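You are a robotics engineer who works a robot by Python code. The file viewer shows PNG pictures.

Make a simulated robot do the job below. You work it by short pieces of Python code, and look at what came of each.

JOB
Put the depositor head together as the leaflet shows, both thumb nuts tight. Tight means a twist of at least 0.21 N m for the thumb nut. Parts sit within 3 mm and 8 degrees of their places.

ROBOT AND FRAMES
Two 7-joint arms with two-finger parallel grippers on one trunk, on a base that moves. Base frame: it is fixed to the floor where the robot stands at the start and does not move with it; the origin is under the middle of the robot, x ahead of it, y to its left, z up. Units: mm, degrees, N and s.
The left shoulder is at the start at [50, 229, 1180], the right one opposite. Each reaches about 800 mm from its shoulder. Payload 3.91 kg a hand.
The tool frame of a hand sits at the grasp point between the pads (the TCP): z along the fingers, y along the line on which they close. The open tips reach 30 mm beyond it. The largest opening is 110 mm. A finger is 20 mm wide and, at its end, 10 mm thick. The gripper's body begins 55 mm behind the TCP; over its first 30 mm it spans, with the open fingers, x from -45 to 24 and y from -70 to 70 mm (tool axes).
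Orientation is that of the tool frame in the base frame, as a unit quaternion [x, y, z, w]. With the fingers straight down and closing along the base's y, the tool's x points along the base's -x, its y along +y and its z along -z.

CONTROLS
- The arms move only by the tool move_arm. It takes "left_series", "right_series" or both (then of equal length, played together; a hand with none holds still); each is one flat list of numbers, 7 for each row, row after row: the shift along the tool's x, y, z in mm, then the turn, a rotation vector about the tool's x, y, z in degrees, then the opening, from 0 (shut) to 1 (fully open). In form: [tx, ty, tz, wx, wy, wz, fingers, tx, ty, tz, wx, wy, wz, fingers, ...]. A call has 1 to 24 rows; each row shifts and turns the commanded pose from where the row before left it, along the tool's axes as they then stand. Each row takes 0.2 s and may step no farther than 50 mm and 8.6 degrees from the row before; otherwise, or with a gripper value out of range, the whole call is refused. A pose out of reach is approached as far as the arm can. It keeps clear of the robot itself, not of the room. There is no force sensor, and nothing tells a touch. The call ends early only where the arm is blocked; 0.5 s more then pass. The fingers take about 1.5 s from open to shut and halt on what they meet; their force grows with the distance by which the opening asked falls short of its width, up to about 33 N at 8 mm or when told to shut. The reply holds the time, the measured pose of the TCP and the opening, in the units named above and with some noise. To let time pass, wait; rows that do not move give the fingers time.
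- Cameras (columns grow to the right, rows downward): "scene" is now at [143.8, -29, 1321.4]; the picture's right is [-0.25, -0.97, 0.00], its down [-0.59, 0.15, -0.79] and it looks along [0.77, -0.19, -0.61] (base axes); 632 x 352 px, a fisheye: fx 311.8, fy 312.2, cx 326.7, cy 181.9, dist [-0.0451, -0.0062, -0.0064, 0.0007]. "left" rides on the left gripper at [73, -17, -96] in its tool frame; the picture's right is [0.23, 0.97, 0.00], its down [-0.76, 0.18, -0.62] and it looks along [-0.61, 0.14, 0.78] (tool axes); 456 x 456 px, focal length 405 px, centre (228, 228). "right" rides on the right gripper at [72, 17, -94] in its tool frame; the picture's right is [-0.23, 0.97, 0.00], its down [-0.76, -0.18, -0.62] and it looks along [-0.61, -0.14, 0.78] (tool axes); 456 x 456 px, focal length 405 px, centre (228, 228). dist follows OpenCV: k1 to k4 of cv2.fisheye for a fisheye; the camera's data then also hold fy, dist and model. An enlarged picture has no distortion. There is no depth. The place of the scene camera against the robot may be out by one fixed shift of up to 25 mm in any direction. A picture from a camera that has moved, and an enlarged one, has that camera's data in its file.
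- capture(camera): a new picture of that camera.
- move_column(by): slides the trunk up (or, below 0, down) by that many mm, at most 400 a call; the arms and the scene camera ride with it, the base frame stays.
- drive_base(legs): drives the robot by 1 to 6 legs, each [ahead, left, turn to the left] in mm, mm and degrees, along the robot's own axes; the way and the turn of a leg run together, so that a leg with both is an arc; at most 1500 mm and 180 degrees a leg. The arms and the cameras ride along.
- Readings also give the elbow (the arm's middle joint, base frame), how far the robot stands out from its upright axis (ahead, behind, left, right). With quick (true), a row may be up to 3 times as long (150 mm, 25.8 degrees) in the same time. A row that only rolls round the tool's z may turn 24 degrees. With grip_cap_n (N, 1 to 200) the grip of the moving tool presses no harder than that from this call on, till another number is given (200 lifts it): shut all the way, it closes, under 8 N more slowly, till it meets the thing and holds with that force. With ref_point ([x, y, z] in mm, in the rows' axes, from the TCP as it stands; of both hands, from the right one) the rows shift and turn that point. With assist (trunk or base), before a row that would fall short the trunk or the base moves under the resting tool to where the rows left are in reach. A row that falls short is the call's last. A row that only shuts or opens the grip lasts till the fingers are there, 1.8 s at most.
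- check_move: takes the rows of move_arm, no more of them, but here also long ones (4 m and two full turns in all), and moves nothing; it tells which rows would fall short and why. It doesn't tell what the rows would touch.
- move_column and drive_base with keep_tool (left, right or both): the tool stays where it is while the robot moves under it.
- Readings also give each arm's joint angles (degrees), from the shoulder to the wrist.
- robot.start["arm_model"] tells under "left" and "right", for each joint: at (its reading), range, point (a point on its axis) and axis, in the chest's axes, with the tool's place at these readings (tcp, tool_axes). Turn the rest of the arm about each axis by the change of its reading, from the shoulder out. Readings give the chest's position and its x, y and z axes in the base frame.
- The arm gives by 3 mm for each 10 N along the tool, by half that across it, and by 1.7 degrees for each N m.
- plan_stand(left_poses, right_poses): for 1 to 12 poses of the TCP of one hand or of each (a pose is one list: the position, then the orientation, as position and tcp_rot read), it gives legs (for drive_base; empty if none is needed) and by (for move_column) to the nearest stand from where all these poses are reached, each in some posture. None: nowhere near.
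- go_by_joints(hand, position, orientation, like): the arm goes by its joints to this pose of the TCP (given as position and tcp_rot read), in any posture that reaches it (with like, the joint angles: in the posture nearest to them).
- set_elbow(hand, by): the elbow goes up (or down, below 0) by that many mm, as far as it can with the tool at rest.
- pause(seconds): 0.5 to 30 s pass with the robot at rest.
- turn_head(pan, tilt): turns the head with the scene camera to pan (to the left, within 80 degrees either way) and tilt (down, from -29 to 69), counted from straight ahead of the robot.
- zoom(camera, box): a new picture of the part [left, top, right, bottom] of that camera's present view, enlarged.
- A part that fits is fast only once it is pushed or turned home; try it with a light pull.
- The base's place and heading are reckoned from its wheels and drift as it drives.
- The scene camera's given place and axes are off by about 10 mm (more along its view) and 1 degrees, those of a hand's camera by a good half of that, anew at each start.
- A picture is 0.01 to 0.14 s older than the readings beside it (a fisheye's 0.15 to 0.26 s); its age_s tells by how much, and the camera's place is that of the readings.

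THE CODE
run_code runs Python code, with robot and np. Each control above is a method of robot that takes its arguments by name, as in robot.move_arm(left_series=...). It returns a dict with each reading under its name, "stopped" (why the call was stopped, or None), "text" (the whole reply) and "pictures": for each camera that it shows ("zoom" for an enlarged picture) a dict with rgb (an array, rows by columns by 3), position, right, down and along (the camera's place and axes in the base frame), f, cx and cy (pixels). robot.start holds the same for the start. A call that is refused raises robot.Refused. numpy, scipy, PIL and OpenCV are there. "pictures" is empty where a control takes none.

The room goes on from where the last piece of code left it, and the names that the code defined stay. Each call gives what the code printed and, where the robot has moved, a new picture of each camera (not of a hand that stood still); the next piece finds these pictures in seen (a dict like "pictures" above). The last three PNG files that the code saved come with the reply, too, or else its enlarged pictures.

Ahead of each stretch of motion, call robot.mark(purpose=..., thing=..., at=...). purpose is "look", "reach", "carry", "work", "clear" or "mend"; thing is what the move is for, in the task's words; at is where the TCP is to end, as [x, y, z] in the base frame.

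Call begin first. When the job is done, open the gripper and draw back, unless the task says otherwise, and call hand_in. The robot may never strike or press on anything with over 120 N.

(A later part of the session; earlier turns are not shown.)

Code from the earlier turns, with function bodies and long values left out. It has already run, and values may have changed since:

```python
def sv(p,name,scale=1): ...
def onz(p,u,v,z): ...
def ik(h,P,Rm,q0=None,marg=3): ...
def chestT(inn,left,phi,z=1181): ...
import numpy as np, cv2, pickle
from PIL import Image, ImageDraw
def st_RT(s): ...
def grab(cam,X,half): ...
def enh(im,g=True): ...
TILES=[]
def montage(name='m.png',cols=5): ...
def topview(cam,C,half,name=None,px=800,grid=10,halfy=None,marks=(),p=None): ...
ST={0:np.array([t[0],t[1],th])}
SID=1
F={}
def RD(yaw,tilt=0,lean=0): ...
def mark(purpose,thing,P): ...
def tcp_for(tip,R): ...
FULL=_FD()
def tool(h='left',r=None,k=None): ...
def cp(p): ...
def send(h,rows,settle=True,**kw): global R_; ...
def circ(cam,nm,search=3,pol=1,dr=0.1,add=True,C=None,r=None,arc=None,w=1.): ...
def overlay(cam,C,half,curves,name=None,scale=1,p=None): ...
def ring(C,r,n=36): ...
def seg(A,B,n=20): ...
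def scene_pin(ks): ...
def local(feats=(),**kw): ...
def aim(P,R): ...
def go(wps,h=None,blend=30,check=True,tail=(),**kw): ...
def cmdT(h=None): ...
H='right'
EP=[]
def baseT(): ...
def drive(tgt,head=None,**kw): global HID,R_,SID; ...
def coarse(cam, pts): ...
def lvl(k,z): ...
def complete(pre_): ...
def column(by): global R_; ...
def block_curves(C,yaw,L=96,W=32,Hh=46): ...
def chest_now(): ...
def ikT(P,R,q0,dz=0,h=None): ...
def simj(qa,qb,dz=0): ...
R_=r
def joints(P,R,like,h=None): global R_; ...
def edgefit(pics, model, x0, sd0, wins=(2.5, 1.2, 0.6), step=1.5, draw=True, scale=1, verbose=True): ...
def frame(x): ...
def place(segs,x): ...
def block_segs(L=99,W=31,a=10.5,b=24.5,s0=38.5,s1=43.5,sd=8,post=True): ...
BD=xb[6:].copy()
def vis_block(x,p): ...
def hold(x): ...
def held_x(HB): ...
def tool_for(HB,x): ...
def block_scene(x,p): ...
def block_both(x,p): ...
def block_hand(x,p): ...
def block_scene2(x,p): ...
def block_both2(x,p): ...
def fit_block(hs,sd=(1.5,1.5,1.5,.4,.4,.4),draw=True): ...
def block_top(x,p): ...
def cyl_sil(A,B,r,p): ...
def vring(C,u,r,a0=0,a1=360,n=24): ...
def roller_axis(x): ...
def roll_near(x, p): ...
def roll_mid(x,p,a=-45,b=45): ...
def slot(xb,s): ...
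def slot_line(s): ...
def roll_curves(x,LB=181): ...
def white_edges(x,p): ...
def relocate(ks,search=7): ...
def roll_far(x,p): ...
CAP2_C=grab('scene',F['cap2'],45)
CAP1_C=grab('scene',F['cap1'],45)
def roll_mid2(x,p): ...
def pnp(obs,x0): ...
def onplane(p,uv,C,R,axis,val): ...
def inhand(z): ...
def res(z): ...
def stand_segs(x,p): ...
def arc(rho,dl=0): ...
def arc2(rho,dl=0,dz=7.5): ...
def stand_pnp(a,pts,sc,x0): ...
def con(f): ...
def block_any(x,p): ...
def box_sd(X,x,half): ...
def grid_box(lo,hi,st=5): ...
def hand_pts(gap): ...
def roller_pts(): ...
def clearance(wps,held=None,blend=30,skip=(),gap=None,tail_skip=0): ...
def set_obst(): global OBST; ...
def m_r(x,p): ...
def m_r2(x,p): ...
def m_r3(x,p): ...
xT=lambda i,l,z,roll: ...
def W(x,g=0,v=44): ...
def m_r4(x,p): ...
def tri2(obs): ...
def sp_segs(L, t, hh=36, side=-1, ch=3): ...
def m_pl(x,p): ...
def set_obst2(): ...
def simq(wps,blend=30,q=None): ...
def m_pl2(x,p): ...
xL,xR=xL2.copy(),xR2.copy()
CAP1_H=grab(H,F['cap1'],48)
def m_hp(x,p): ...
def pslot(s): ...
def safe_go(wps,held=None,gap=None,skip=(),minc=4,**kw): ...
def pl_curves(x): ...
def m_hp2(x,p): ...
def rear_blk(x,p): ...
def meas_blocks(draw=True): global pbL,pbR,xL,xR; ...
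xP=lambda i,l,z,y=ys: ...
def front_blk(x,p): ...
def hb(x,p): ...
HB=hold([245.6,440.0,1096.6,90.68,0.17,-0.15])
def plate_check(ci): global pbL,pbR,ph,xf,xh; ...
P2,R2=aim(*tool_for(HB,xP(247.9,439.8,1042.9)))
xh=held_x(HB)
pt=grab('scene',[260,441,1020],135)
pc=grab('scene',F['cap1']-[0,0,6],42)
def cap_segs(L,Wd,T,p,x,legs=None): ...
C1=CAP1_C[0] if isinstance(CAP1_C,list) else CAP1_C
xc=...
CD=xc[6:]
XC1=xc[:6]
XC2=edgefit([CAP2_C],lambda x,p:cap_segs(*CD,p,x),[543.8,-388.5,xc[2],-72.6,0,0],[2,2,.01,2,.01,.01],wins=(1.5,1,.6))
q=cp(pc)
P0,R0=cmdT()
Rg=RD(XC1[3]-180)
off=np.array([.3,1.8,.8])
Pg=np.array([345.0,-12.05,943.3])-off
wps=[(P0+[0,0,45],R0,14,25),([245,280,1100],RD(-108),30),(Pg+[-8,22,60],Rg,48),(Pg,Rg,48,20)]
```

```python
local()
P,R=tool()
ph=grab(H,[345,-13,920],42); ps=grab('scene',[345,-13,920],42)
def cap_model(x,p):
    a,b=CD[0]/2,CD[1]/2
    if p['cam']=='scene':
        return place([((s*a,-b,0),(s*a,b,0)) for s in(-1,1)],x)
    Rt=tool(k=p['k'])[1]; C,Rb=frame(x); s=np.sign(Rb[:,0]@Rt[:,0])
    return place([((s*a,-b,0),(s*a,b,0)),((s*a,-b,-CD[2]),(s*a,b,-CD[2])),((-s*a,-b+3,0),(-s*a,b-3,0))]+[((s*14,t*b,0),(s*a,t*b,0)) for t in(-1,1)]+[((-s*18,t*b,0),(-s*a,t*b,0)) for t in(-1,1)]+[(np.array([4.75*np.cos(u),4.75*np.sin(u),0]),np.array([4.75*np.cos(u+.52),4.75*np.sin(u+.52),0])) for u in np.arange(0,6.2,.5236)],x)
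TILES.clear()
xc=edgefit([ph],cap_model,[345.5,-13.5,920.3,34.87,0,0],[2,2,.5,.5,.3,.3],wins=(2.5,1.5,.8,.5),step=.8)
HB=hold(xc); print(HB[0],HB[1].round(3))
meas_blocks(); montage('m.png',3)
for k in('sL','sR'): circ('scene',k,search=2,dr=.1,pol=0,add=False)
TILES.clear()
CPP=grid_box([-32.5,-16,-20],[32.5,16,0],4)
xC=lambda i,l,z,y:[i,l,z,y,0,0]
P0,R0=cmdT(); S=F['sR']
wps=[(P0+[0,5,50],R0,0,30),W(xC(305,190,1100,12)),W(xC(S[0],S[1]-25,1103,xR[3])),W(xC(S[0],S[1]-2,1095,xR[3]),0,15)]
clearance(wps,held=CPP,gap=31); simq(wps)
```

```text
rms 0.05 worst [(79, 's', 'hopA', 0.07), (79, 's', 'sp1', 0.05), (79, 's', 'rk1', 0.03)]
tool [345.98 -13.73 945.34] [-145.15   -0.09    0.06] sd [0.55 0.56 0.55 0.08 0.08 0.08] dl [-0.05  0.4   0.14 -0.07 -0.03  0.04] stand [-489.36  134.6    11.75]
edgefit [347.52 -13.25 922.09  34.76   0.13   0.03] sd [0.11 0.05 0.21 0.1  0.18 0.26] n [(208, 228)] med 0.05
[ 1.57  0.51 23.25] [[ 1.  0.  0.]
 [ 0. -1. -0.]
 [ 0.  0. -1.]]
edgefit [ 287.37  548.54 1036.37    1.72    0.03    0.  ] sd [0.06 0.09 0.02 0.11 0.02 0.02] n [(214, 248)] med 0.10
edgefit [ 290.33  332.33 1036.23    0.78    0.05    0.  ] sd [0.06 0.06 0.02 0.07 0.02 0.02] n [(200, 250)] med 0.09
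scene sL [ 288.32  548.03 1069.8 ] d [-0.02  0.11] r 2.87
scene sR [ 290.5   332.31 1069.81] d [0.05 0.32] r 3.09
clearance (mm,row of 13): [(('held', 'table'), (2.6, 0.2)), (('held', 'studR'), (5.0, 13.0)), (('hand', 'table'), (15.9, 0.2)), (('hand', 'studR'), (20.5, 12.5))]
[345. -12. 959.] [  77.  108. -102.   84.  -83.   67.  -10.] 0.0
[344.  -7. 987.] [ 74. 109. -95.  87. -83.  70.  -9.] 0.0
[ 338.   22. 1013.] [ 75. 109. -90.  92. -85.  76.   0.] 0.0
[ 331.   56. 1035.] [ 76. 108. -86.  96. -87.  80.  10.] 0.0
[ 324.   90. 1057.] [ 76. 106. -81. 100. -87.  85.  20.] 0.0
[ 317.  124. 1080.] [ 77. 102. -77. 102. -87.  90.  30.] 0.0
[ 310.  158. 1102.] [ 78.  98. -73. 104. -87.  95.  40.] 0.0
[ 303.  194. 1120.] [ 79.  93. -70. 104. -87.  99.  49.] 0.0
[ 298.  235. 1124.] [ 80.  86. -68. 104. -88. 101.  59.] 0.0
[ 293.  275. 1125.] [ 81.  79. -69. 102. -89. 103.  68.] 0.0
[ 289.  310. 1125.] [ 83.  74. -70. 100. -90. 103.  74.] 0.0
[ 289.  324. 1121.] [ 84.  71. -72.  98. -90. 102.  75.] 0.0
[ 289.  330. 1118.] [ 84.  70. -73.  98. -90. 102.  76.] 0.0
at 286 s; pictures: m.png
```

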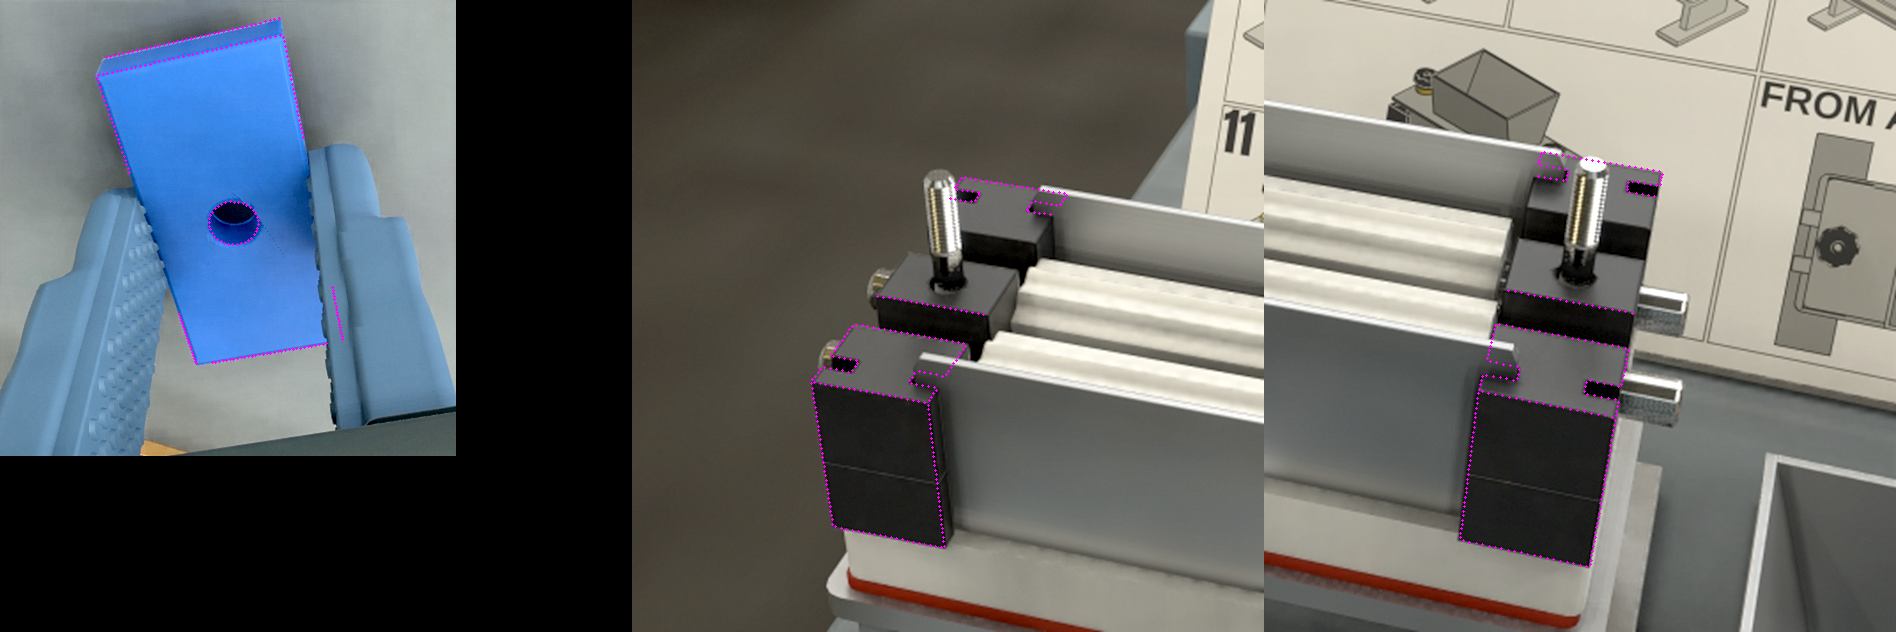

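```python
CPP=np.concatenate([grid_box([-32.5,-16,-8.2],[32.5,16,0],3),grid_box([11.3,-10.8,-20.2],[23.7,10.8,-8],3),grid_box([-23.7,-10.8,-20.2],[-11.3,10.8,-8],3)])
wps=[(P0+[0,5,50],R0,0,30),W(xC(305,190,1097,12)),W(xC(S[0],S[1]-18,1102,xR[3])),W(xC(S[0],S[1]-1.5,1083.5,xR[3]),0,14)]
mark('carry','blue cap',[S[0],S[1],1068])
safe_go(wps,held=CPP,gap=31,skip=('table',))
scene_pin(['hopA','sp1','rk1']); local(); TILES.clear()
xh=held_x(HB); print(xh)
ph=grab(H,xh[:3]-[0,0,20],60); ps=grab('scene',xh[:3]-[0,0,20],50)
cc=[np.concatenate([seg(*s,n=12) for s in cap_segs(*CD,ps,xh)]),ring(S,3),ring(xh[:3],4.75)]
overlay(None,None,None,cc,p=ps,scale=1.4); overlay(None,None,None,cc+[np.concatenate([seg(*s,n=8) for s in place(block_segs(*BD),xR)])],p=ph,scale=1.9)
montage('m.png')
```

```text
clearance (mm,row of 13): [(('held', 'studR'), (5.3, 13.0)), (('hand', 'studR'), (12.4, 12.5))]
ep 80 13 rows; meas-cmd [-0.58  2.31  1.66] [-0.21  0.05  0.31]
t 289.1 at [ 288.27  333.26 1108.41] ypr [-178.82   -0.02   -0.19] gap 30.7 q [ 84.  70. -75.  98. -91. 100.  76.] chest z 1257.0 stopped None
rms 0.02 worst [(80, 's', 'rk1', 0.03), (80, 's', 'sp1', 0.03), (80, 's', 'hopA', 0.01)]
tool [ 288.3   333.32 1108.38] [-178.86    0.02   -0.22] sd [0.56 0.56 0.55 0.08 0.08 0.08] dl [ 0.34  0.03 -0.02 -0.1   0.01 -0.05] stand [-489.36  134.6    11.75]
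[ 289.89  332.76 1085.13    1.05    0.02   -0.24]
at 289 s; pictures: scene, right, m.png
```

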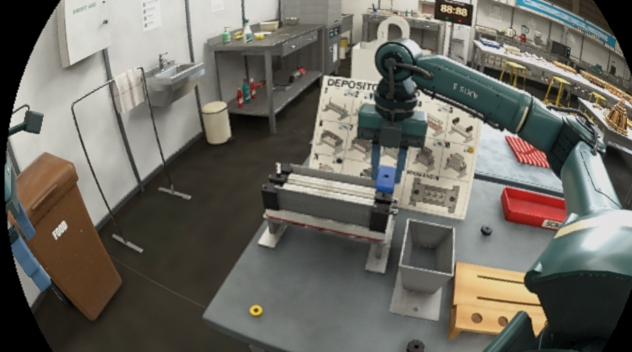

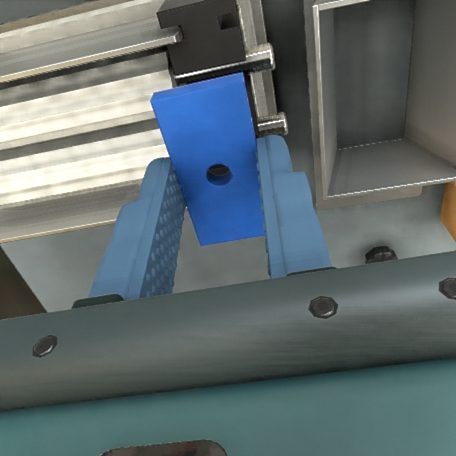

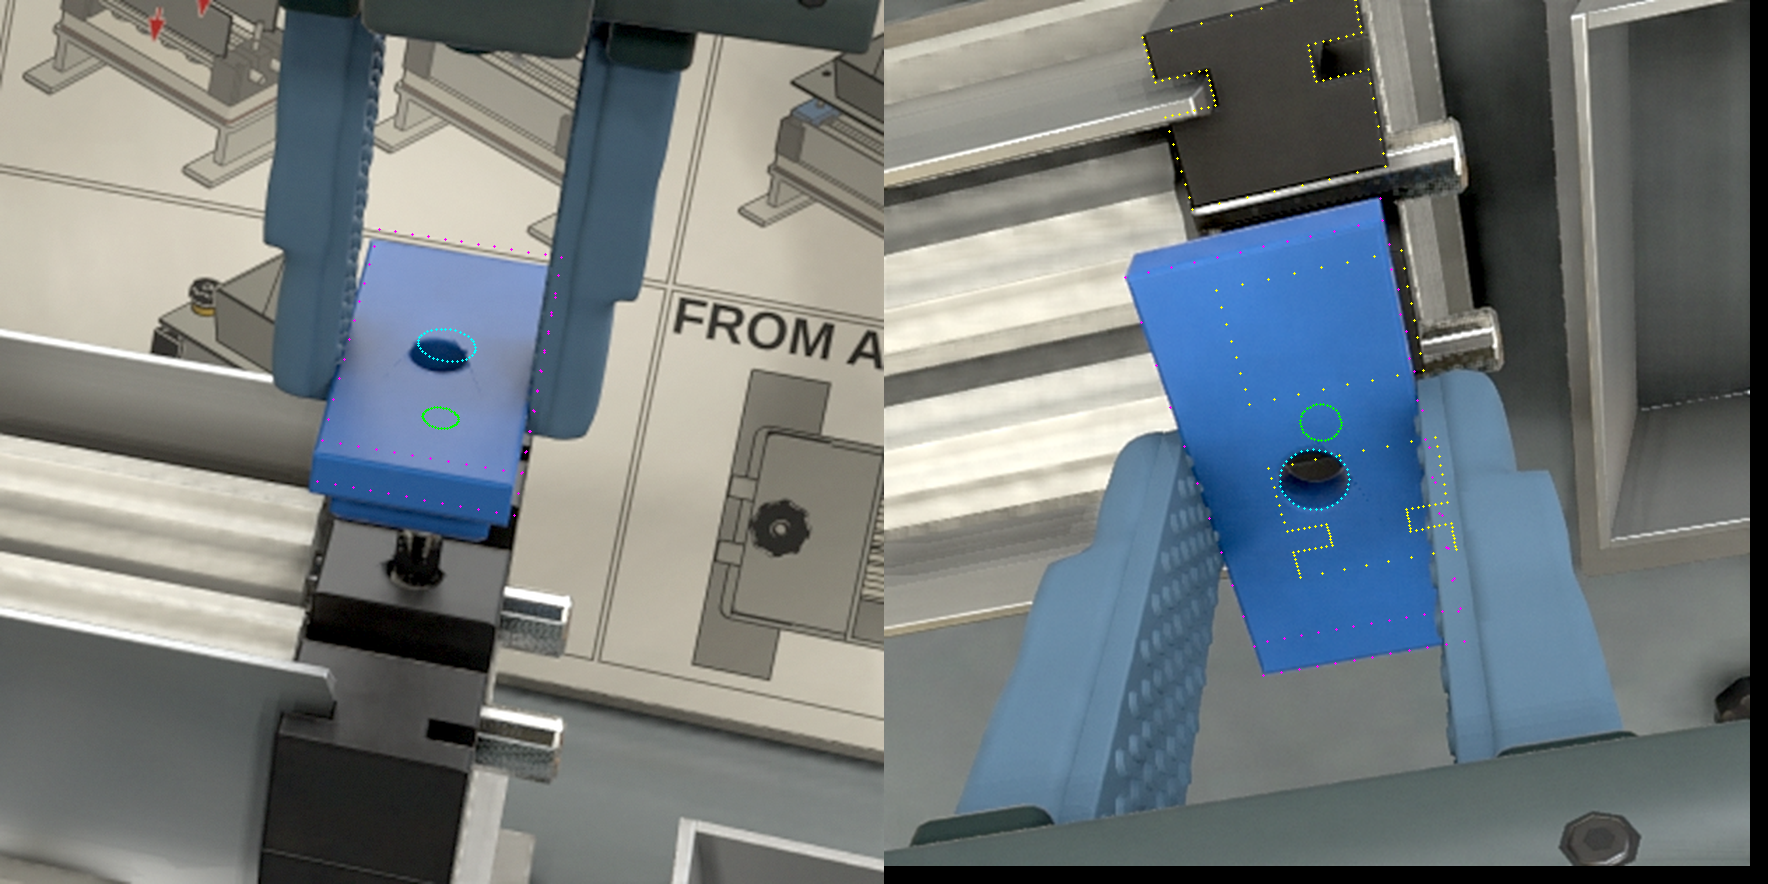

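```python
def hole_segs(r=4.75): return [(np.array([r*np.cos(u),r*np.sin(u),0]),np.array([r*np.cos(u+.52),r*np.sin(u+.52),0])) for u in np.arange(0,6.2,.5236)]
def cap_both(x,p):
    if p['cam']!='scene': return cap_model(x,p)
    a,b=CD[0]/2,CD[1]/2
    return place([((s*a,-b+1,0),(s*a,b-1,0)) for s in(-1,1)]+[((-a,-b,-CD[2]),(-a,b,-CD[2]))]+[((-a,t*b,0),(-14,t*b,0)) for t in(-1,1)]+hole_segs(),x)
def pin_hand(p,model,xb):
    # shift the hand's pose estimate so that the block fits in the hand picture
    o=edgefit([p],model,xb,[1,1,.02,.05,.02,.02],wins=(1.5,1,.6),draw=False,verbose=False)-xb
    print('hand-cam block offset',o[:2].round(2)); EP[p['k']]['dl'][:3]-=st_RT(ST[SID])[0].T@np.r_[o[:2],0]
def rear_top(x,p): return place([s for s in block_segs(*BD,post=False) if min(s[0][0],s[1][0])>20],x)
TILES.clear()
pin_hand(ph,rear_top,xR)
pb=grab('scene',[290,332,1025],58); print(edgefit([pb],front_blk,xR,[1,1,.02,.05,.02,.02],wins=(1,.6),draw=False)-xR)
xh=held_x(HB)
xc=edgefit([ps,ph],cap_both,xh+[-.9,.3,-1.5,0,0,0],[2,2,2,.5,.3,.3],wins=(1.5,.8,.5),step=.8,scale=1.4)
montage('m.png'); HB=hold(xc); print(HB[0], S)
```

```text
hand-cam block offset [ 0.06 -0.42]
edgefit [ 290.2   332.33 1036.23    0.78    0.05    0.  ] sd [0.08 0.07 0.02 0.05 0.02 0.02] n [(114, 138)] med 0.08
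[-0.13 -0.    0.   -0.    0.    0.  ]
edgefit [ 288.68  333.57 1083.65    1.08   -0.03    0.01] sd [0.04 0.04 0.04 0.1  0.08 0.2 ] n [(195, 195), (161, 228)] med 0.10
[ 0.43  0.08 24.74] [ 290.45  331.99 1069.81]
at 289 s; pictures: m.png
```

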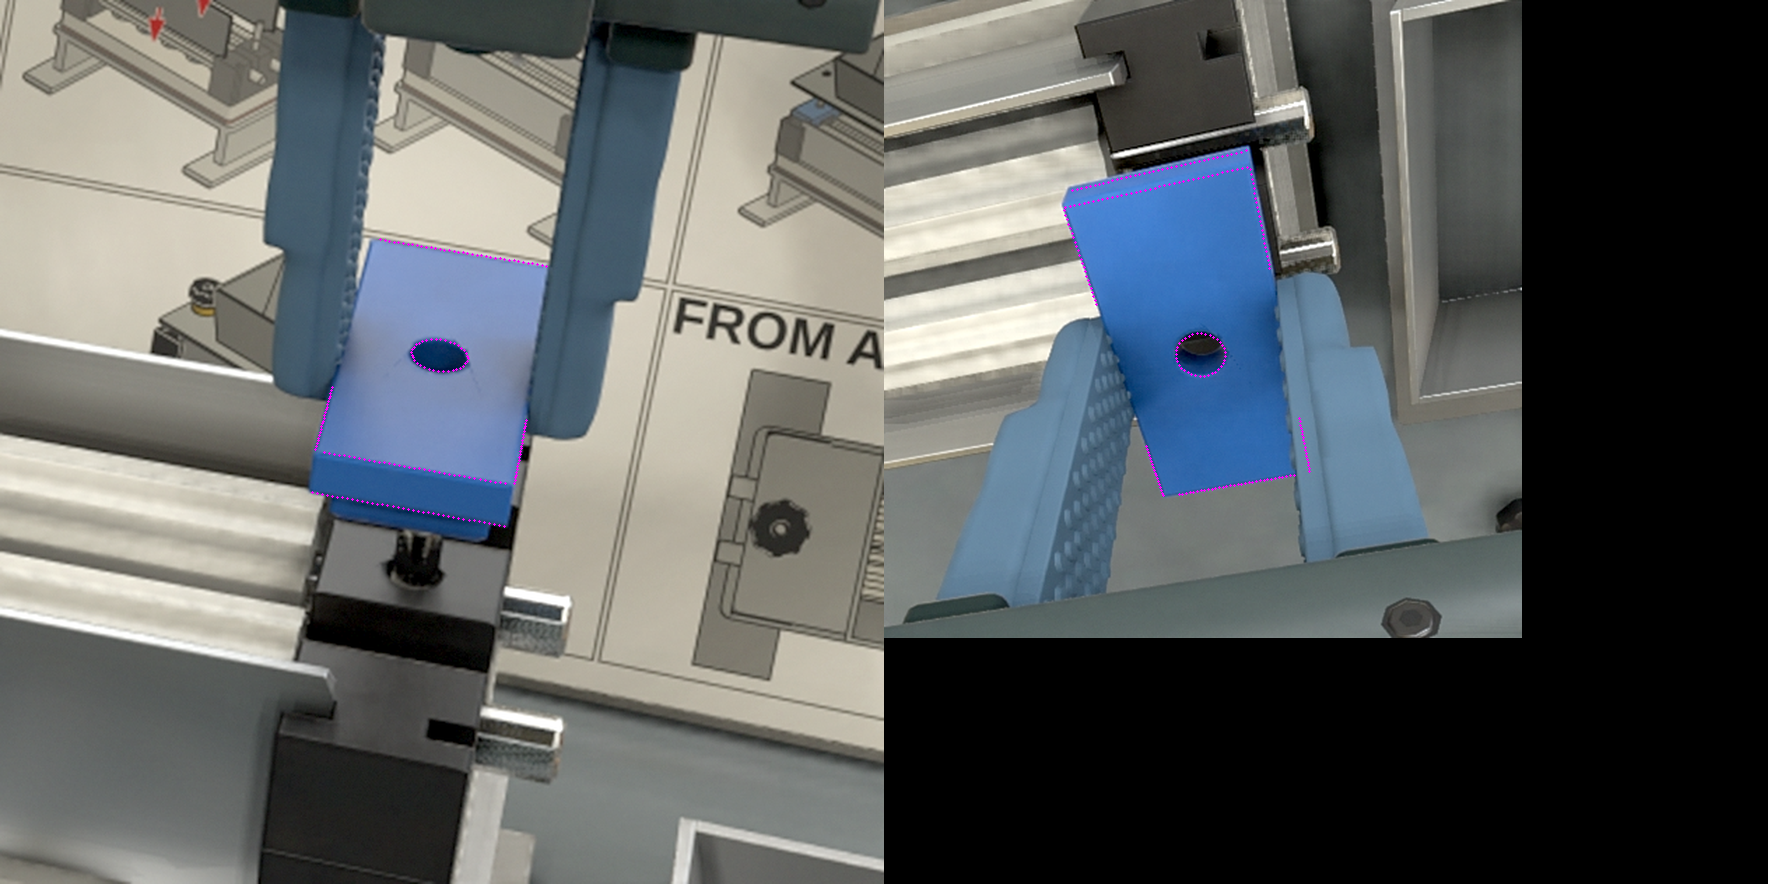

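```python
T=np.array([290.4,332.2])
P1,R1=aim(*tool_for(HB,xC(*T,1080.5,xR[3]))); P2,R2=aim(*tool_for(HB,xC(*T,1064,xR[3])))
go([(P1,R1,0,4),(P2,R2,0,7)],blend=1)
def cap_check(xb,S,z=None):
    global ph,ps,xh,xc
    scene_pin(['hopA','sp1','rk1']); local(); TILES.clear()
    xh=held_x(HB); ph=grab(H,xh[:3]-[0,0,12],55); ps=grab('scene',xh[:3]-[0,0,12],42)
    print('kin',xh)
    xc=edgefit([ps,ph],cap_both,xh,[2,2,2,.5,1,.3],wins=(1.5,.8,.5),step=.8,scale=1.4)
    montage('m.png')
cap_check(xR,S)
```

```text
ep 81 5 rows; meas-cmd [-0.07  1.73  2.49] [0.1  0.01 0.34]
t 290.8 at [ 290.52  331.33 1089.59] ypr [-178.81   -0.02   -0.13] gap 30.7 q [ 82.  71. -76.  98. -92.  97.  75.] chest z 1257.0 stopped None
rms 0.02 worst [(81, 's', 'rk1', 0.03), (81, 's', 'sp1', 0.03), (81, 's', 'hopA', 0.01)]
tool [ 290.56  331.38 1089.59] [-178.86    0.     -0.13] sd [0.56 0.56 0.55 0.08 0.08 0.08] dl [ 0.15 -0.33 -0.61 -0.02  0.01 -0.05] stand [-489.36  134.6    11.75]
kin [ 290.99  331.25 1064.86    1.08   -0.02    0.1 ]
edgefit [ 291.54  331.52 1064.08    1.09   -0.05   -0.05] sd [0.03 0.04 0.04 0.09 0.08 0.2 ] n [(189, 195), (150, 228)] med 0.07
at 291 s; pictures: scene, right, m.png
```

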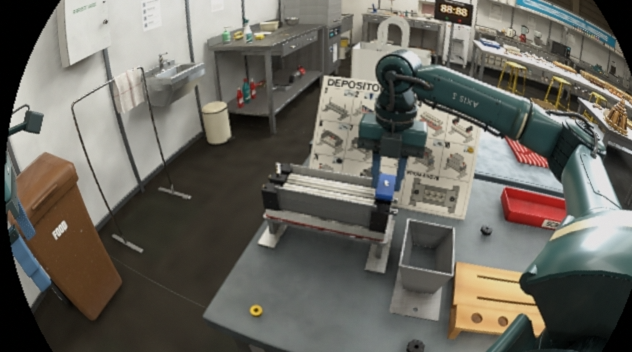

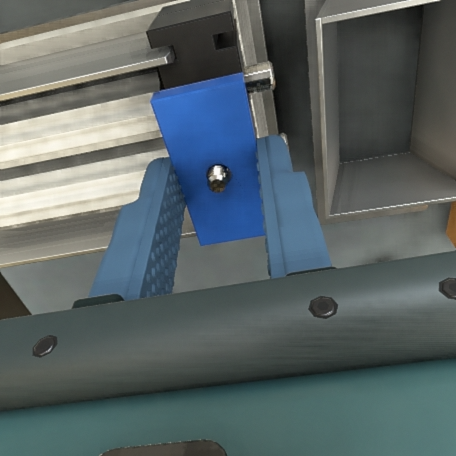

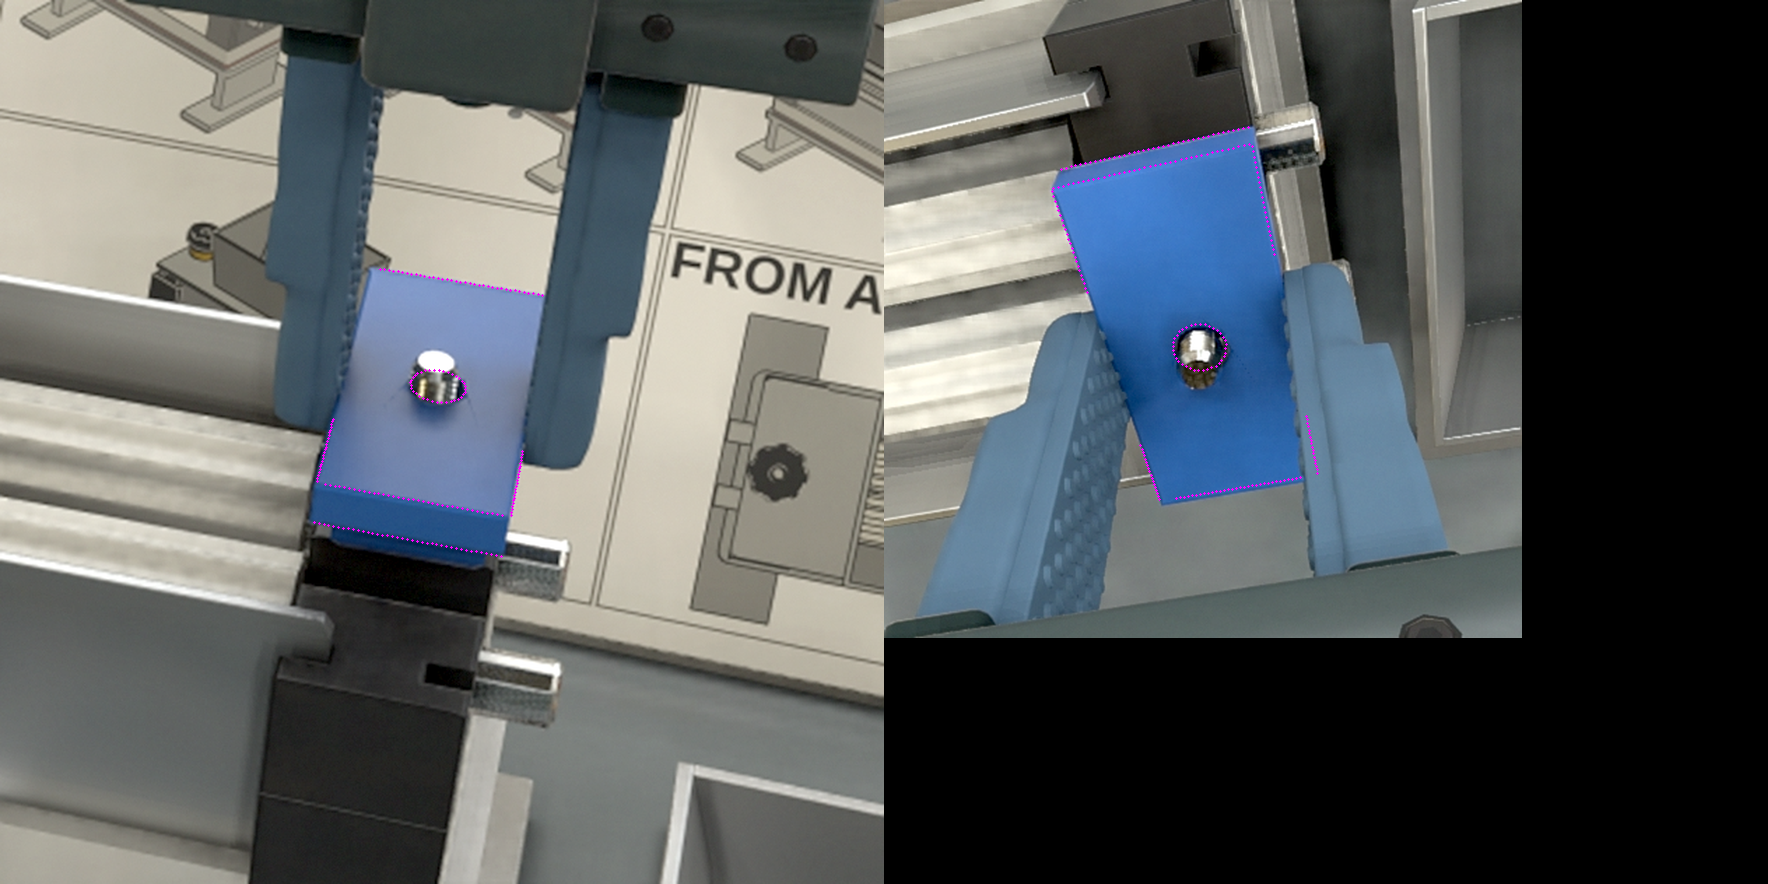

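```python
HB=hold([291.3,331.5,1064.1,1.08,-.03,0])
T=np.array([290.3,332.3])
P1,R1=aim(*tool_for(HB,xC(*T,1060,xR[3]))); P2,R2=aim(*tool_for(HB,xC(*T,1051.5,xR[3])))
go([(P1,R1,0,4),(P2,R2,0,5)],blend=1)
cap_check(xR,S)
```

```text
ep 82 4 rows; meas-cmd [-0.5   1.82  2.44] [-0.02 -0.    0.34]
t 292.4 at [ 289.1   332.21 1076.95] ypr [-178.81   -0.02   -0.16] gap 30.7 q [ 80.  71. -76.  98. -93.  95.  75.] chest z 1257.0 stopped None
rms 0.02 worst [(82, 's', 'rk1', 0.03), (82, 's', 'sp1', 0.03), (82, 's', 'hopA', 0.0)]
tool [ 289.14  332.3  1076.93] [-178.87    0.01   -0.17] sd [0.56 0.56 0.55 0.08 0.08 0.08] dl [ 0.15 -0.54 -0.27 -0.05  0.01 -0.06] stand [-489.36  134.6    11.75]
kin [ 289.88  332.41 1051.43    1.07   -0.03   -0.03]
edgefit [ 290.16  332.24 1051.54    1.32   -0.14   -0.13] sd [0.03 0.04 0.04 0.09 0.08 0.2 ] n [(187, 195), (152, 228)] med 0.09
at 292 s; pictures: scene, right, m.png
```

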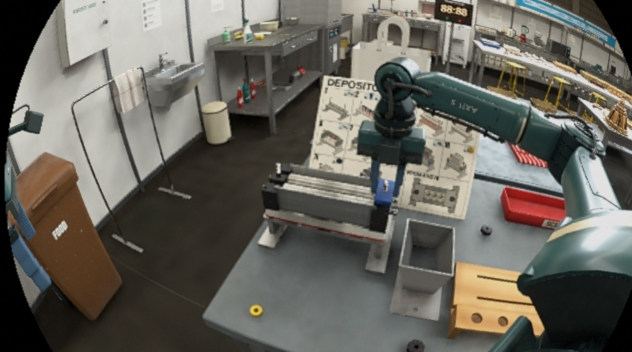

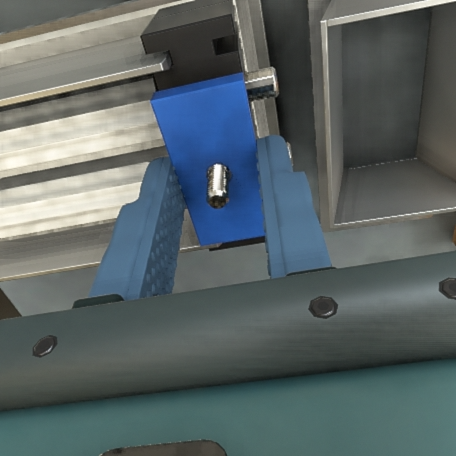

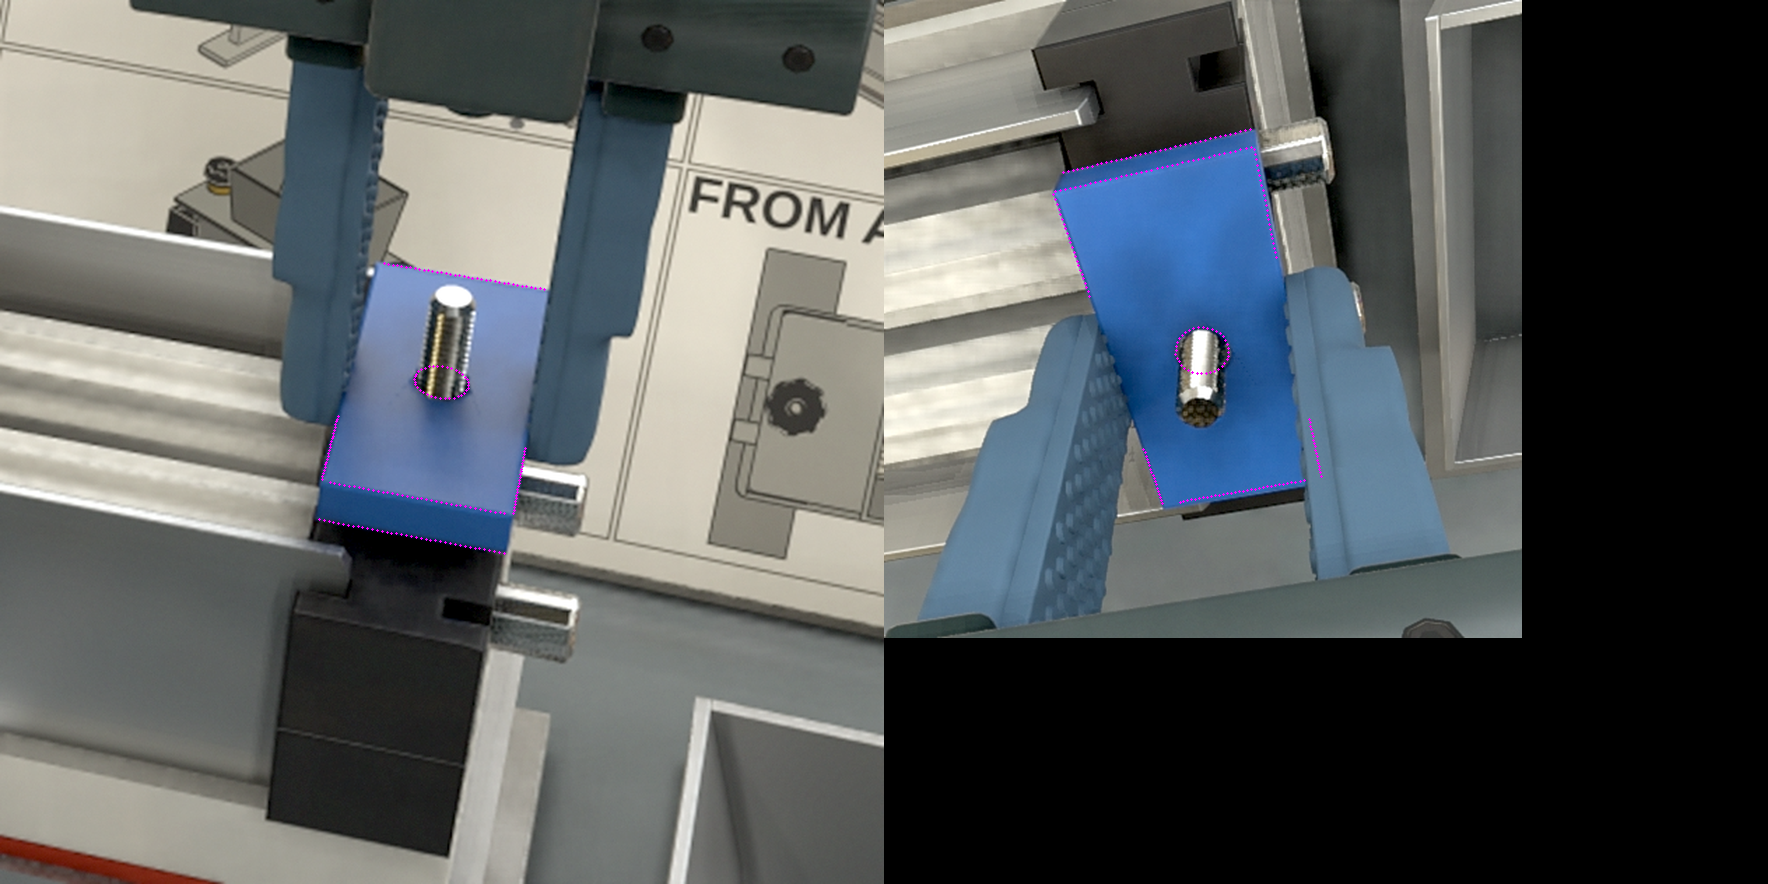

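```python
HB=hold([290.1,332.3,1051.5,1.15,-.05,0])
P2,R2=aim(*tool_for(HB,xC(*T,1044.0,xR[3])))
go([(P2,R2,0,6)])
mark('clear','blue cap',P2+[0,0,45])
send(H,[[0]*6+[44/110.]])
ps=grab('scene',[290,332,1040],45); sv(ps,'m.png',1.2)
q=cp(CAP2_C)
print('tray bottom corner',onz(q,161,467,900))
for z in(935,940,945): print(z,onz(q,210,387,z),onz(q,141,243,z))
print({k:R_[k] for k in R_ if 'stand' in k or 'out' in k})
Rb=XC2[3]
for th in(25,30,33,36):
  for cz in(1255,1176):
    Rg=RD(Rb-90,th); c,Rc=chestT(-300,-77,50,cz); P=tcp_for([XC2[0],XC2[1],915],Rg)
    q_,e=ik(H,Rc.T@(P-c),Rc.T@Rg,q0=[98,110,-88,44,-106,84,-18]); print(th,cz,q_.round(),round(e,1))
print(Rg[:,2],Rg[:,0])
```

```text
ep 83 2 rows; meas-cmd [0.23 1.82 2.05] [-0.01 -0.07 -0.11]
t 294.0 at [ 290.05  332.23 1069.05] ypr [-179.34    0.02   -0.18] gap 30.7 q [ 79.  71. -76.  98. -93.  94.  76.] chest z 1257.0 stopped None
tray bottom corner [ 457.81 -332.9   900.  ]
935 [ 462.7 -335.9  935. ] [ 564.66 -337.02  935.  ]
940 [ 454.49 -331.79  940.  ] [ 555.14 -332.89  940.  ]
945 [ 446.28 -327.67  945.  ] [ 545.61 -328.76  945.  ]
{'stands out': [502.0, 295.0, 489.0, 578.0]}
25 1255 [  58.   71. -132.    8.    1.   55.  -48.] 0.7
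25 1176 [  90.   87. -113.   31.  -57.   56.  -32.] 0.0
30 1255 [  78.   80. -144.   28.   -2.   41.  -52.] 0.0
30 1176 [  91.   92. -112.   40.  -59.   50.  -29.] 0.0
33 1255 [  82.   82. -144.   33.   -3.   36.  -54.] 0.0
33 1176 [  91.   95. -112.   44.  -59.   46.  -29.] 0.0
36 1255 [  85.   85. -144.   37.   -1.   32.  -58.] 0.0
36 1176 [  91.   97. -112.   47.  -58.   42.  -30.] 0.0
[ 0.56  0.18 -0.81] [0.77 0.25 0.59]
at 295 s; pictures: scene, right, m.png
```

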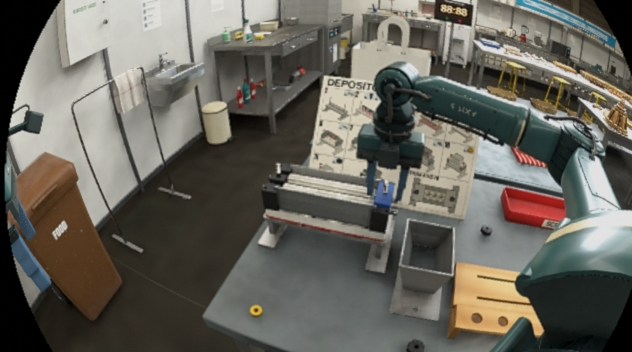

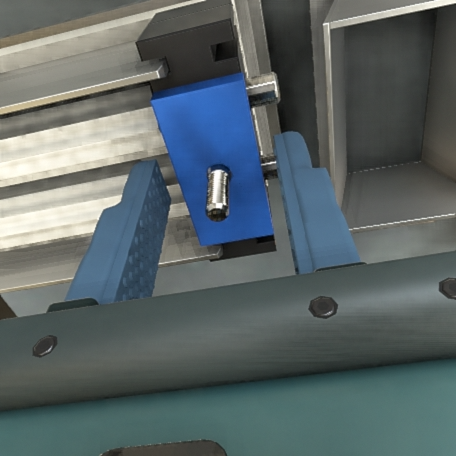

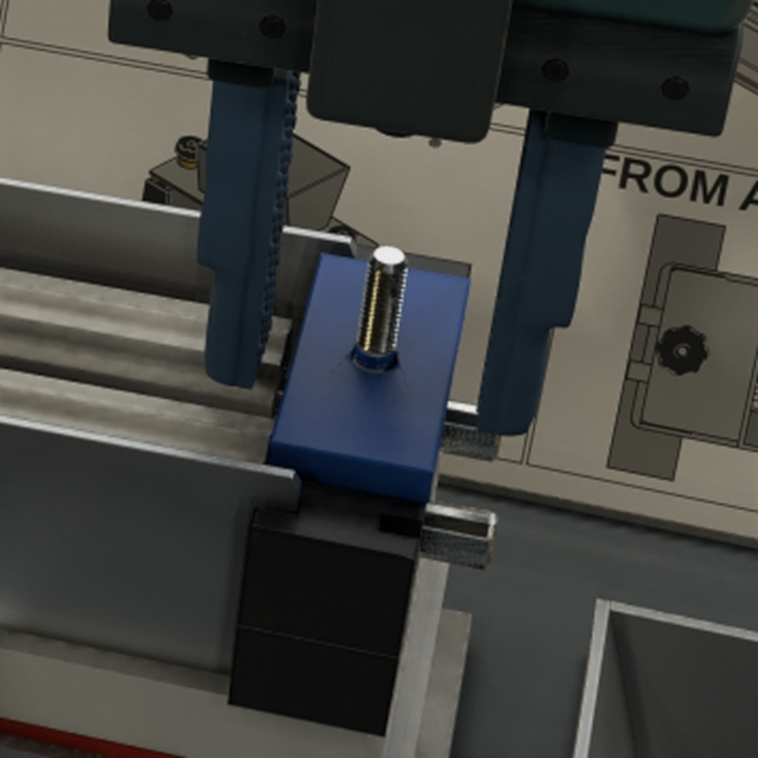

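```python
OBST['tray']=([510,-160,920,0,0,0],[58,177,20])
OBST['capR']=([290.3,332.3,1040.3,.8,0,0],[32.5,16,4])
def cap2_pose(x,d=9,th=30):
    Rg=RD(x[3]-90,th); u=np.array([np.cos(np.radians(x[3]+90)),np.sin(np.radians(x[3]+90)),0])
    tip=np.array([x[0],x[1],920.3-d+10*np.sin(np.radians(th))])+u*(10*np.cos(np.radians(th))-2.5)
    return tcp_for(tip,Rg),Rg
Pg,Rg=cap2_pose(XC2); Ph=Pg-72*Rg[:,2]; b=baseT(); dl=b[1]+76
P0,R0=cmdT()
wps=[(P0+[0,0,45],R0,None,25),([330,130,1075],RD(-170,12),62),(Ph+[0,dl,0],Rg,74)]
print(b,Ph)
mark('reach','blue cap',Pg)
safe_go(wps,blend=25,minc=3)
drive((-301,-76,b[2]))
sv(FULL['scene'],'s.png',2)
```

```text
(np.float64(-299.9861324936976), np.float64(252.422421748242), np.float64(49.54750119251741)) [ 502.21 -402.6  1004.63]
clearance (mm,row of 14): [(('hand', 'capR'), (4.0, 0.2)), (('hand', 'studR'), (4.1, 2.8)), (('hand', 'blockR'), (5.6, 0.2)), (('hand', 'roller1'), (8.6, 0.2)), (('hand', 'roller2'), (8.6, 0.2)), (('hand', 'axles'), (18.1, 0.2))]
ep 85 14 rows; meas-cmd [0.89 1.59 2.33] [ 0.09 -0.04  0.1 ]
t 299.3 at [ 503.1   -72.59 1006.97] ypr [-161.82   30.06    0.09] gap 74.0 q [  84.   98. -107.   49.  -60.   46.  -27.] chest z 1254.5 stopped None
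from [-300.   252.4   49.5] leg [-250.6 -212.3    0. ]
stopped None []
base [-306.2  -80.4   49.1]
t 302.6 at [ 500.47 -410.54 1006.97] ypr [-162.04   30.05    0.04] gap 74.0 q [  84.   98. -107.   49.  -60.   46.  -27.] chest z 1255.6 stopped None
at 303 s; pictures: scene, right, left, s.png
```

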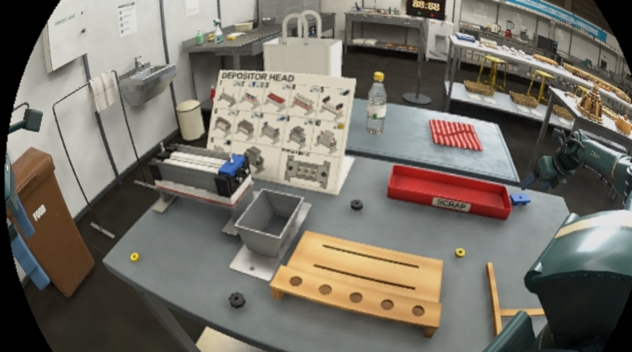

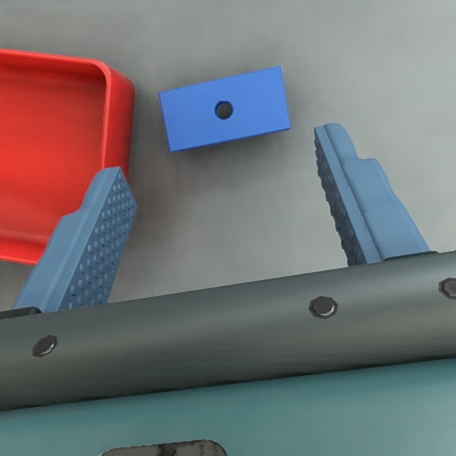

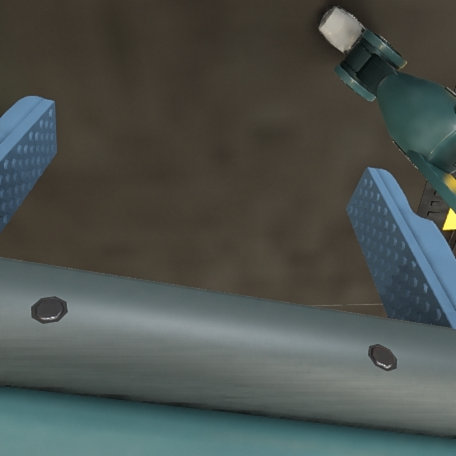

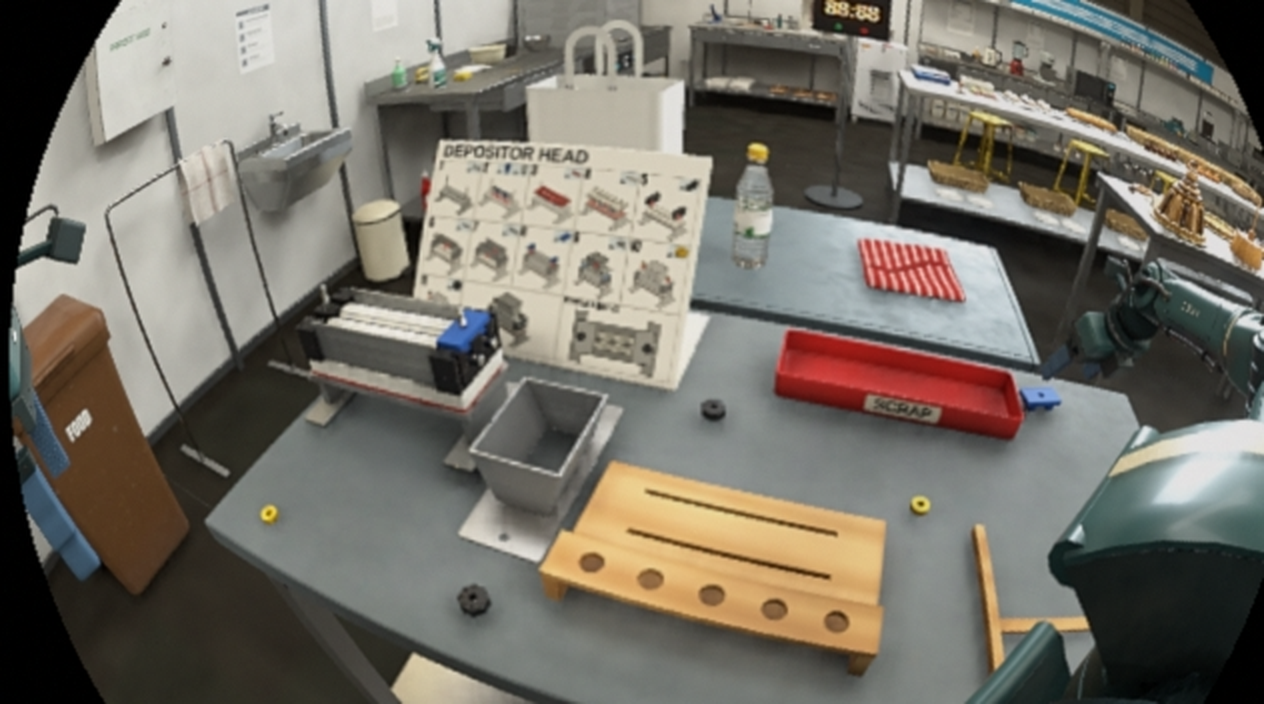

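```python
relocate(['hopA','nut1','rk1','rk3','rk5','sp1'],search=9)
print(baseT()); TILES.clear()
circ('scene','sp2',search=3,dr=.06,pol=1); circ('scene','nut2',search=2,dr=.1,pol=1)
HOP_C=grab('scene',[251,226,935],140); NUT1_C=grab('scene',F['nut1']-[0,0,8],22); NUT2_C=grab('scene',F['nut2']-[0,0,8],22); SP2_C=grab('scene',F['sp2'],20)
TILES.clear()
Ch=circ(H,'cap2',search=8,dr=.1,pol=1,add=False,C=[XC2[0],XC2[1],920.3],r=4.75)
Cs_=circ('scene','cap2',search=5,dr=.1,pol=1,add=False,C=[XC2[0],XC2[1],920.3],r=4.75)
ph=grab(H,Ch,45)
xc2h=edgefit([ph],lambda x,p:cap_segs(*CD,p,x)[:4],[*Ch,XC2[3],0,0],[2,2,1,2,.01,.01],wins=(2,1,.6))
topview(H,[Ch[0],Ch[1]+25,938],55,px=600,p=FULL[H])
montage('m.png',4)
```

```text
scene hopA [142.94 221.99 903.05] d [ 0.16 -6.15] r 4.79
scene nut1 [ 58.69 211.38 916.97] d [ 0.17 -5.81] r 4.24
scene rk1 [116.32 113.01 946.02] d [-0.01 -5.99] r 11.45
scene rk3 [113.59   3.23 945.93] d [-0.15 -5.94] r 11.47
scene rk5 [ 110.72 -106.58  946.03] d [-0.29 -5.73] r 11.47
scene sp1 [ 55.17 500.25 908.62] d [ 0.75 -6.13] r 4.43
rms 0.07 worst [(86, 's', 'nut1', 0.12), (86, 's', 'rk5', 0.08), (86, 's', 'rk3', 0.07), (86, 's', 'hopA', 0.06)]
tool [ 501.05 -404.07 1006.98] [-161.99   30.12    0.06] sd [0.56 0.56 0.55 0.08 0.08 0.08] dl [-1.02 -0.04 -0.42  0.05 -0.04  0.02] stand [-489.89  139.31   11.85]
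rms 0.10 worst [(86, 's', 'nut1', 0.14), (86, 's', 'rk5', 0.11), (86, 's', 'hopA', 0.1), (86, 's', 'rk3', 0.08)]
tool [ 500.85 -403.99 1006.98] [-162.     30.12    0.06] sd [0.56 0.56 0.55 0.08 0.08 0.08] dl [-1.02 -0.04 -0.42  0.05 -0.04  0.02] stand [-490.01  139.55   11.84]
(np.float64(-306.457477147634), np.float64(-75.16504339567456), np.float64(49.237693989042576))
scene sp2 [ 304.78 -188.6   908.3 ] d [-1.36  0.65] r 4.52
scene nut2 [394.38  69.89 916.53] d [0.23 0.11] r 4.00
right cap2 [ 544.91 -389.61  920.3 ] d [ 0.09 -0.96] r 4.83
scene cap2 [ 545.08 -389.88  920.3 ] d [ 0.25 -1.23] r 4.68
edgefit [ 545.19 -389.84  920.37  -72.29    0.     -0.  ] sd [0.07 0.08 0.35 0.13 0.01 0.01] n [(128, 128)] med 0.11
at 303 s; pictures: none, as the robot has not moved
```

```python
Image.open('m.png').resize((1800,450)).save('m1.png')
TILES.clear()
for p in(HOP_C,NUT1_C,NUT2_C,SP2_C): TILES.append(Image.fromarray(enh(p['rgb'])))
montage('m2.png',2)
```

```text
at 303 s; pictures: m1.png, m2.png
```

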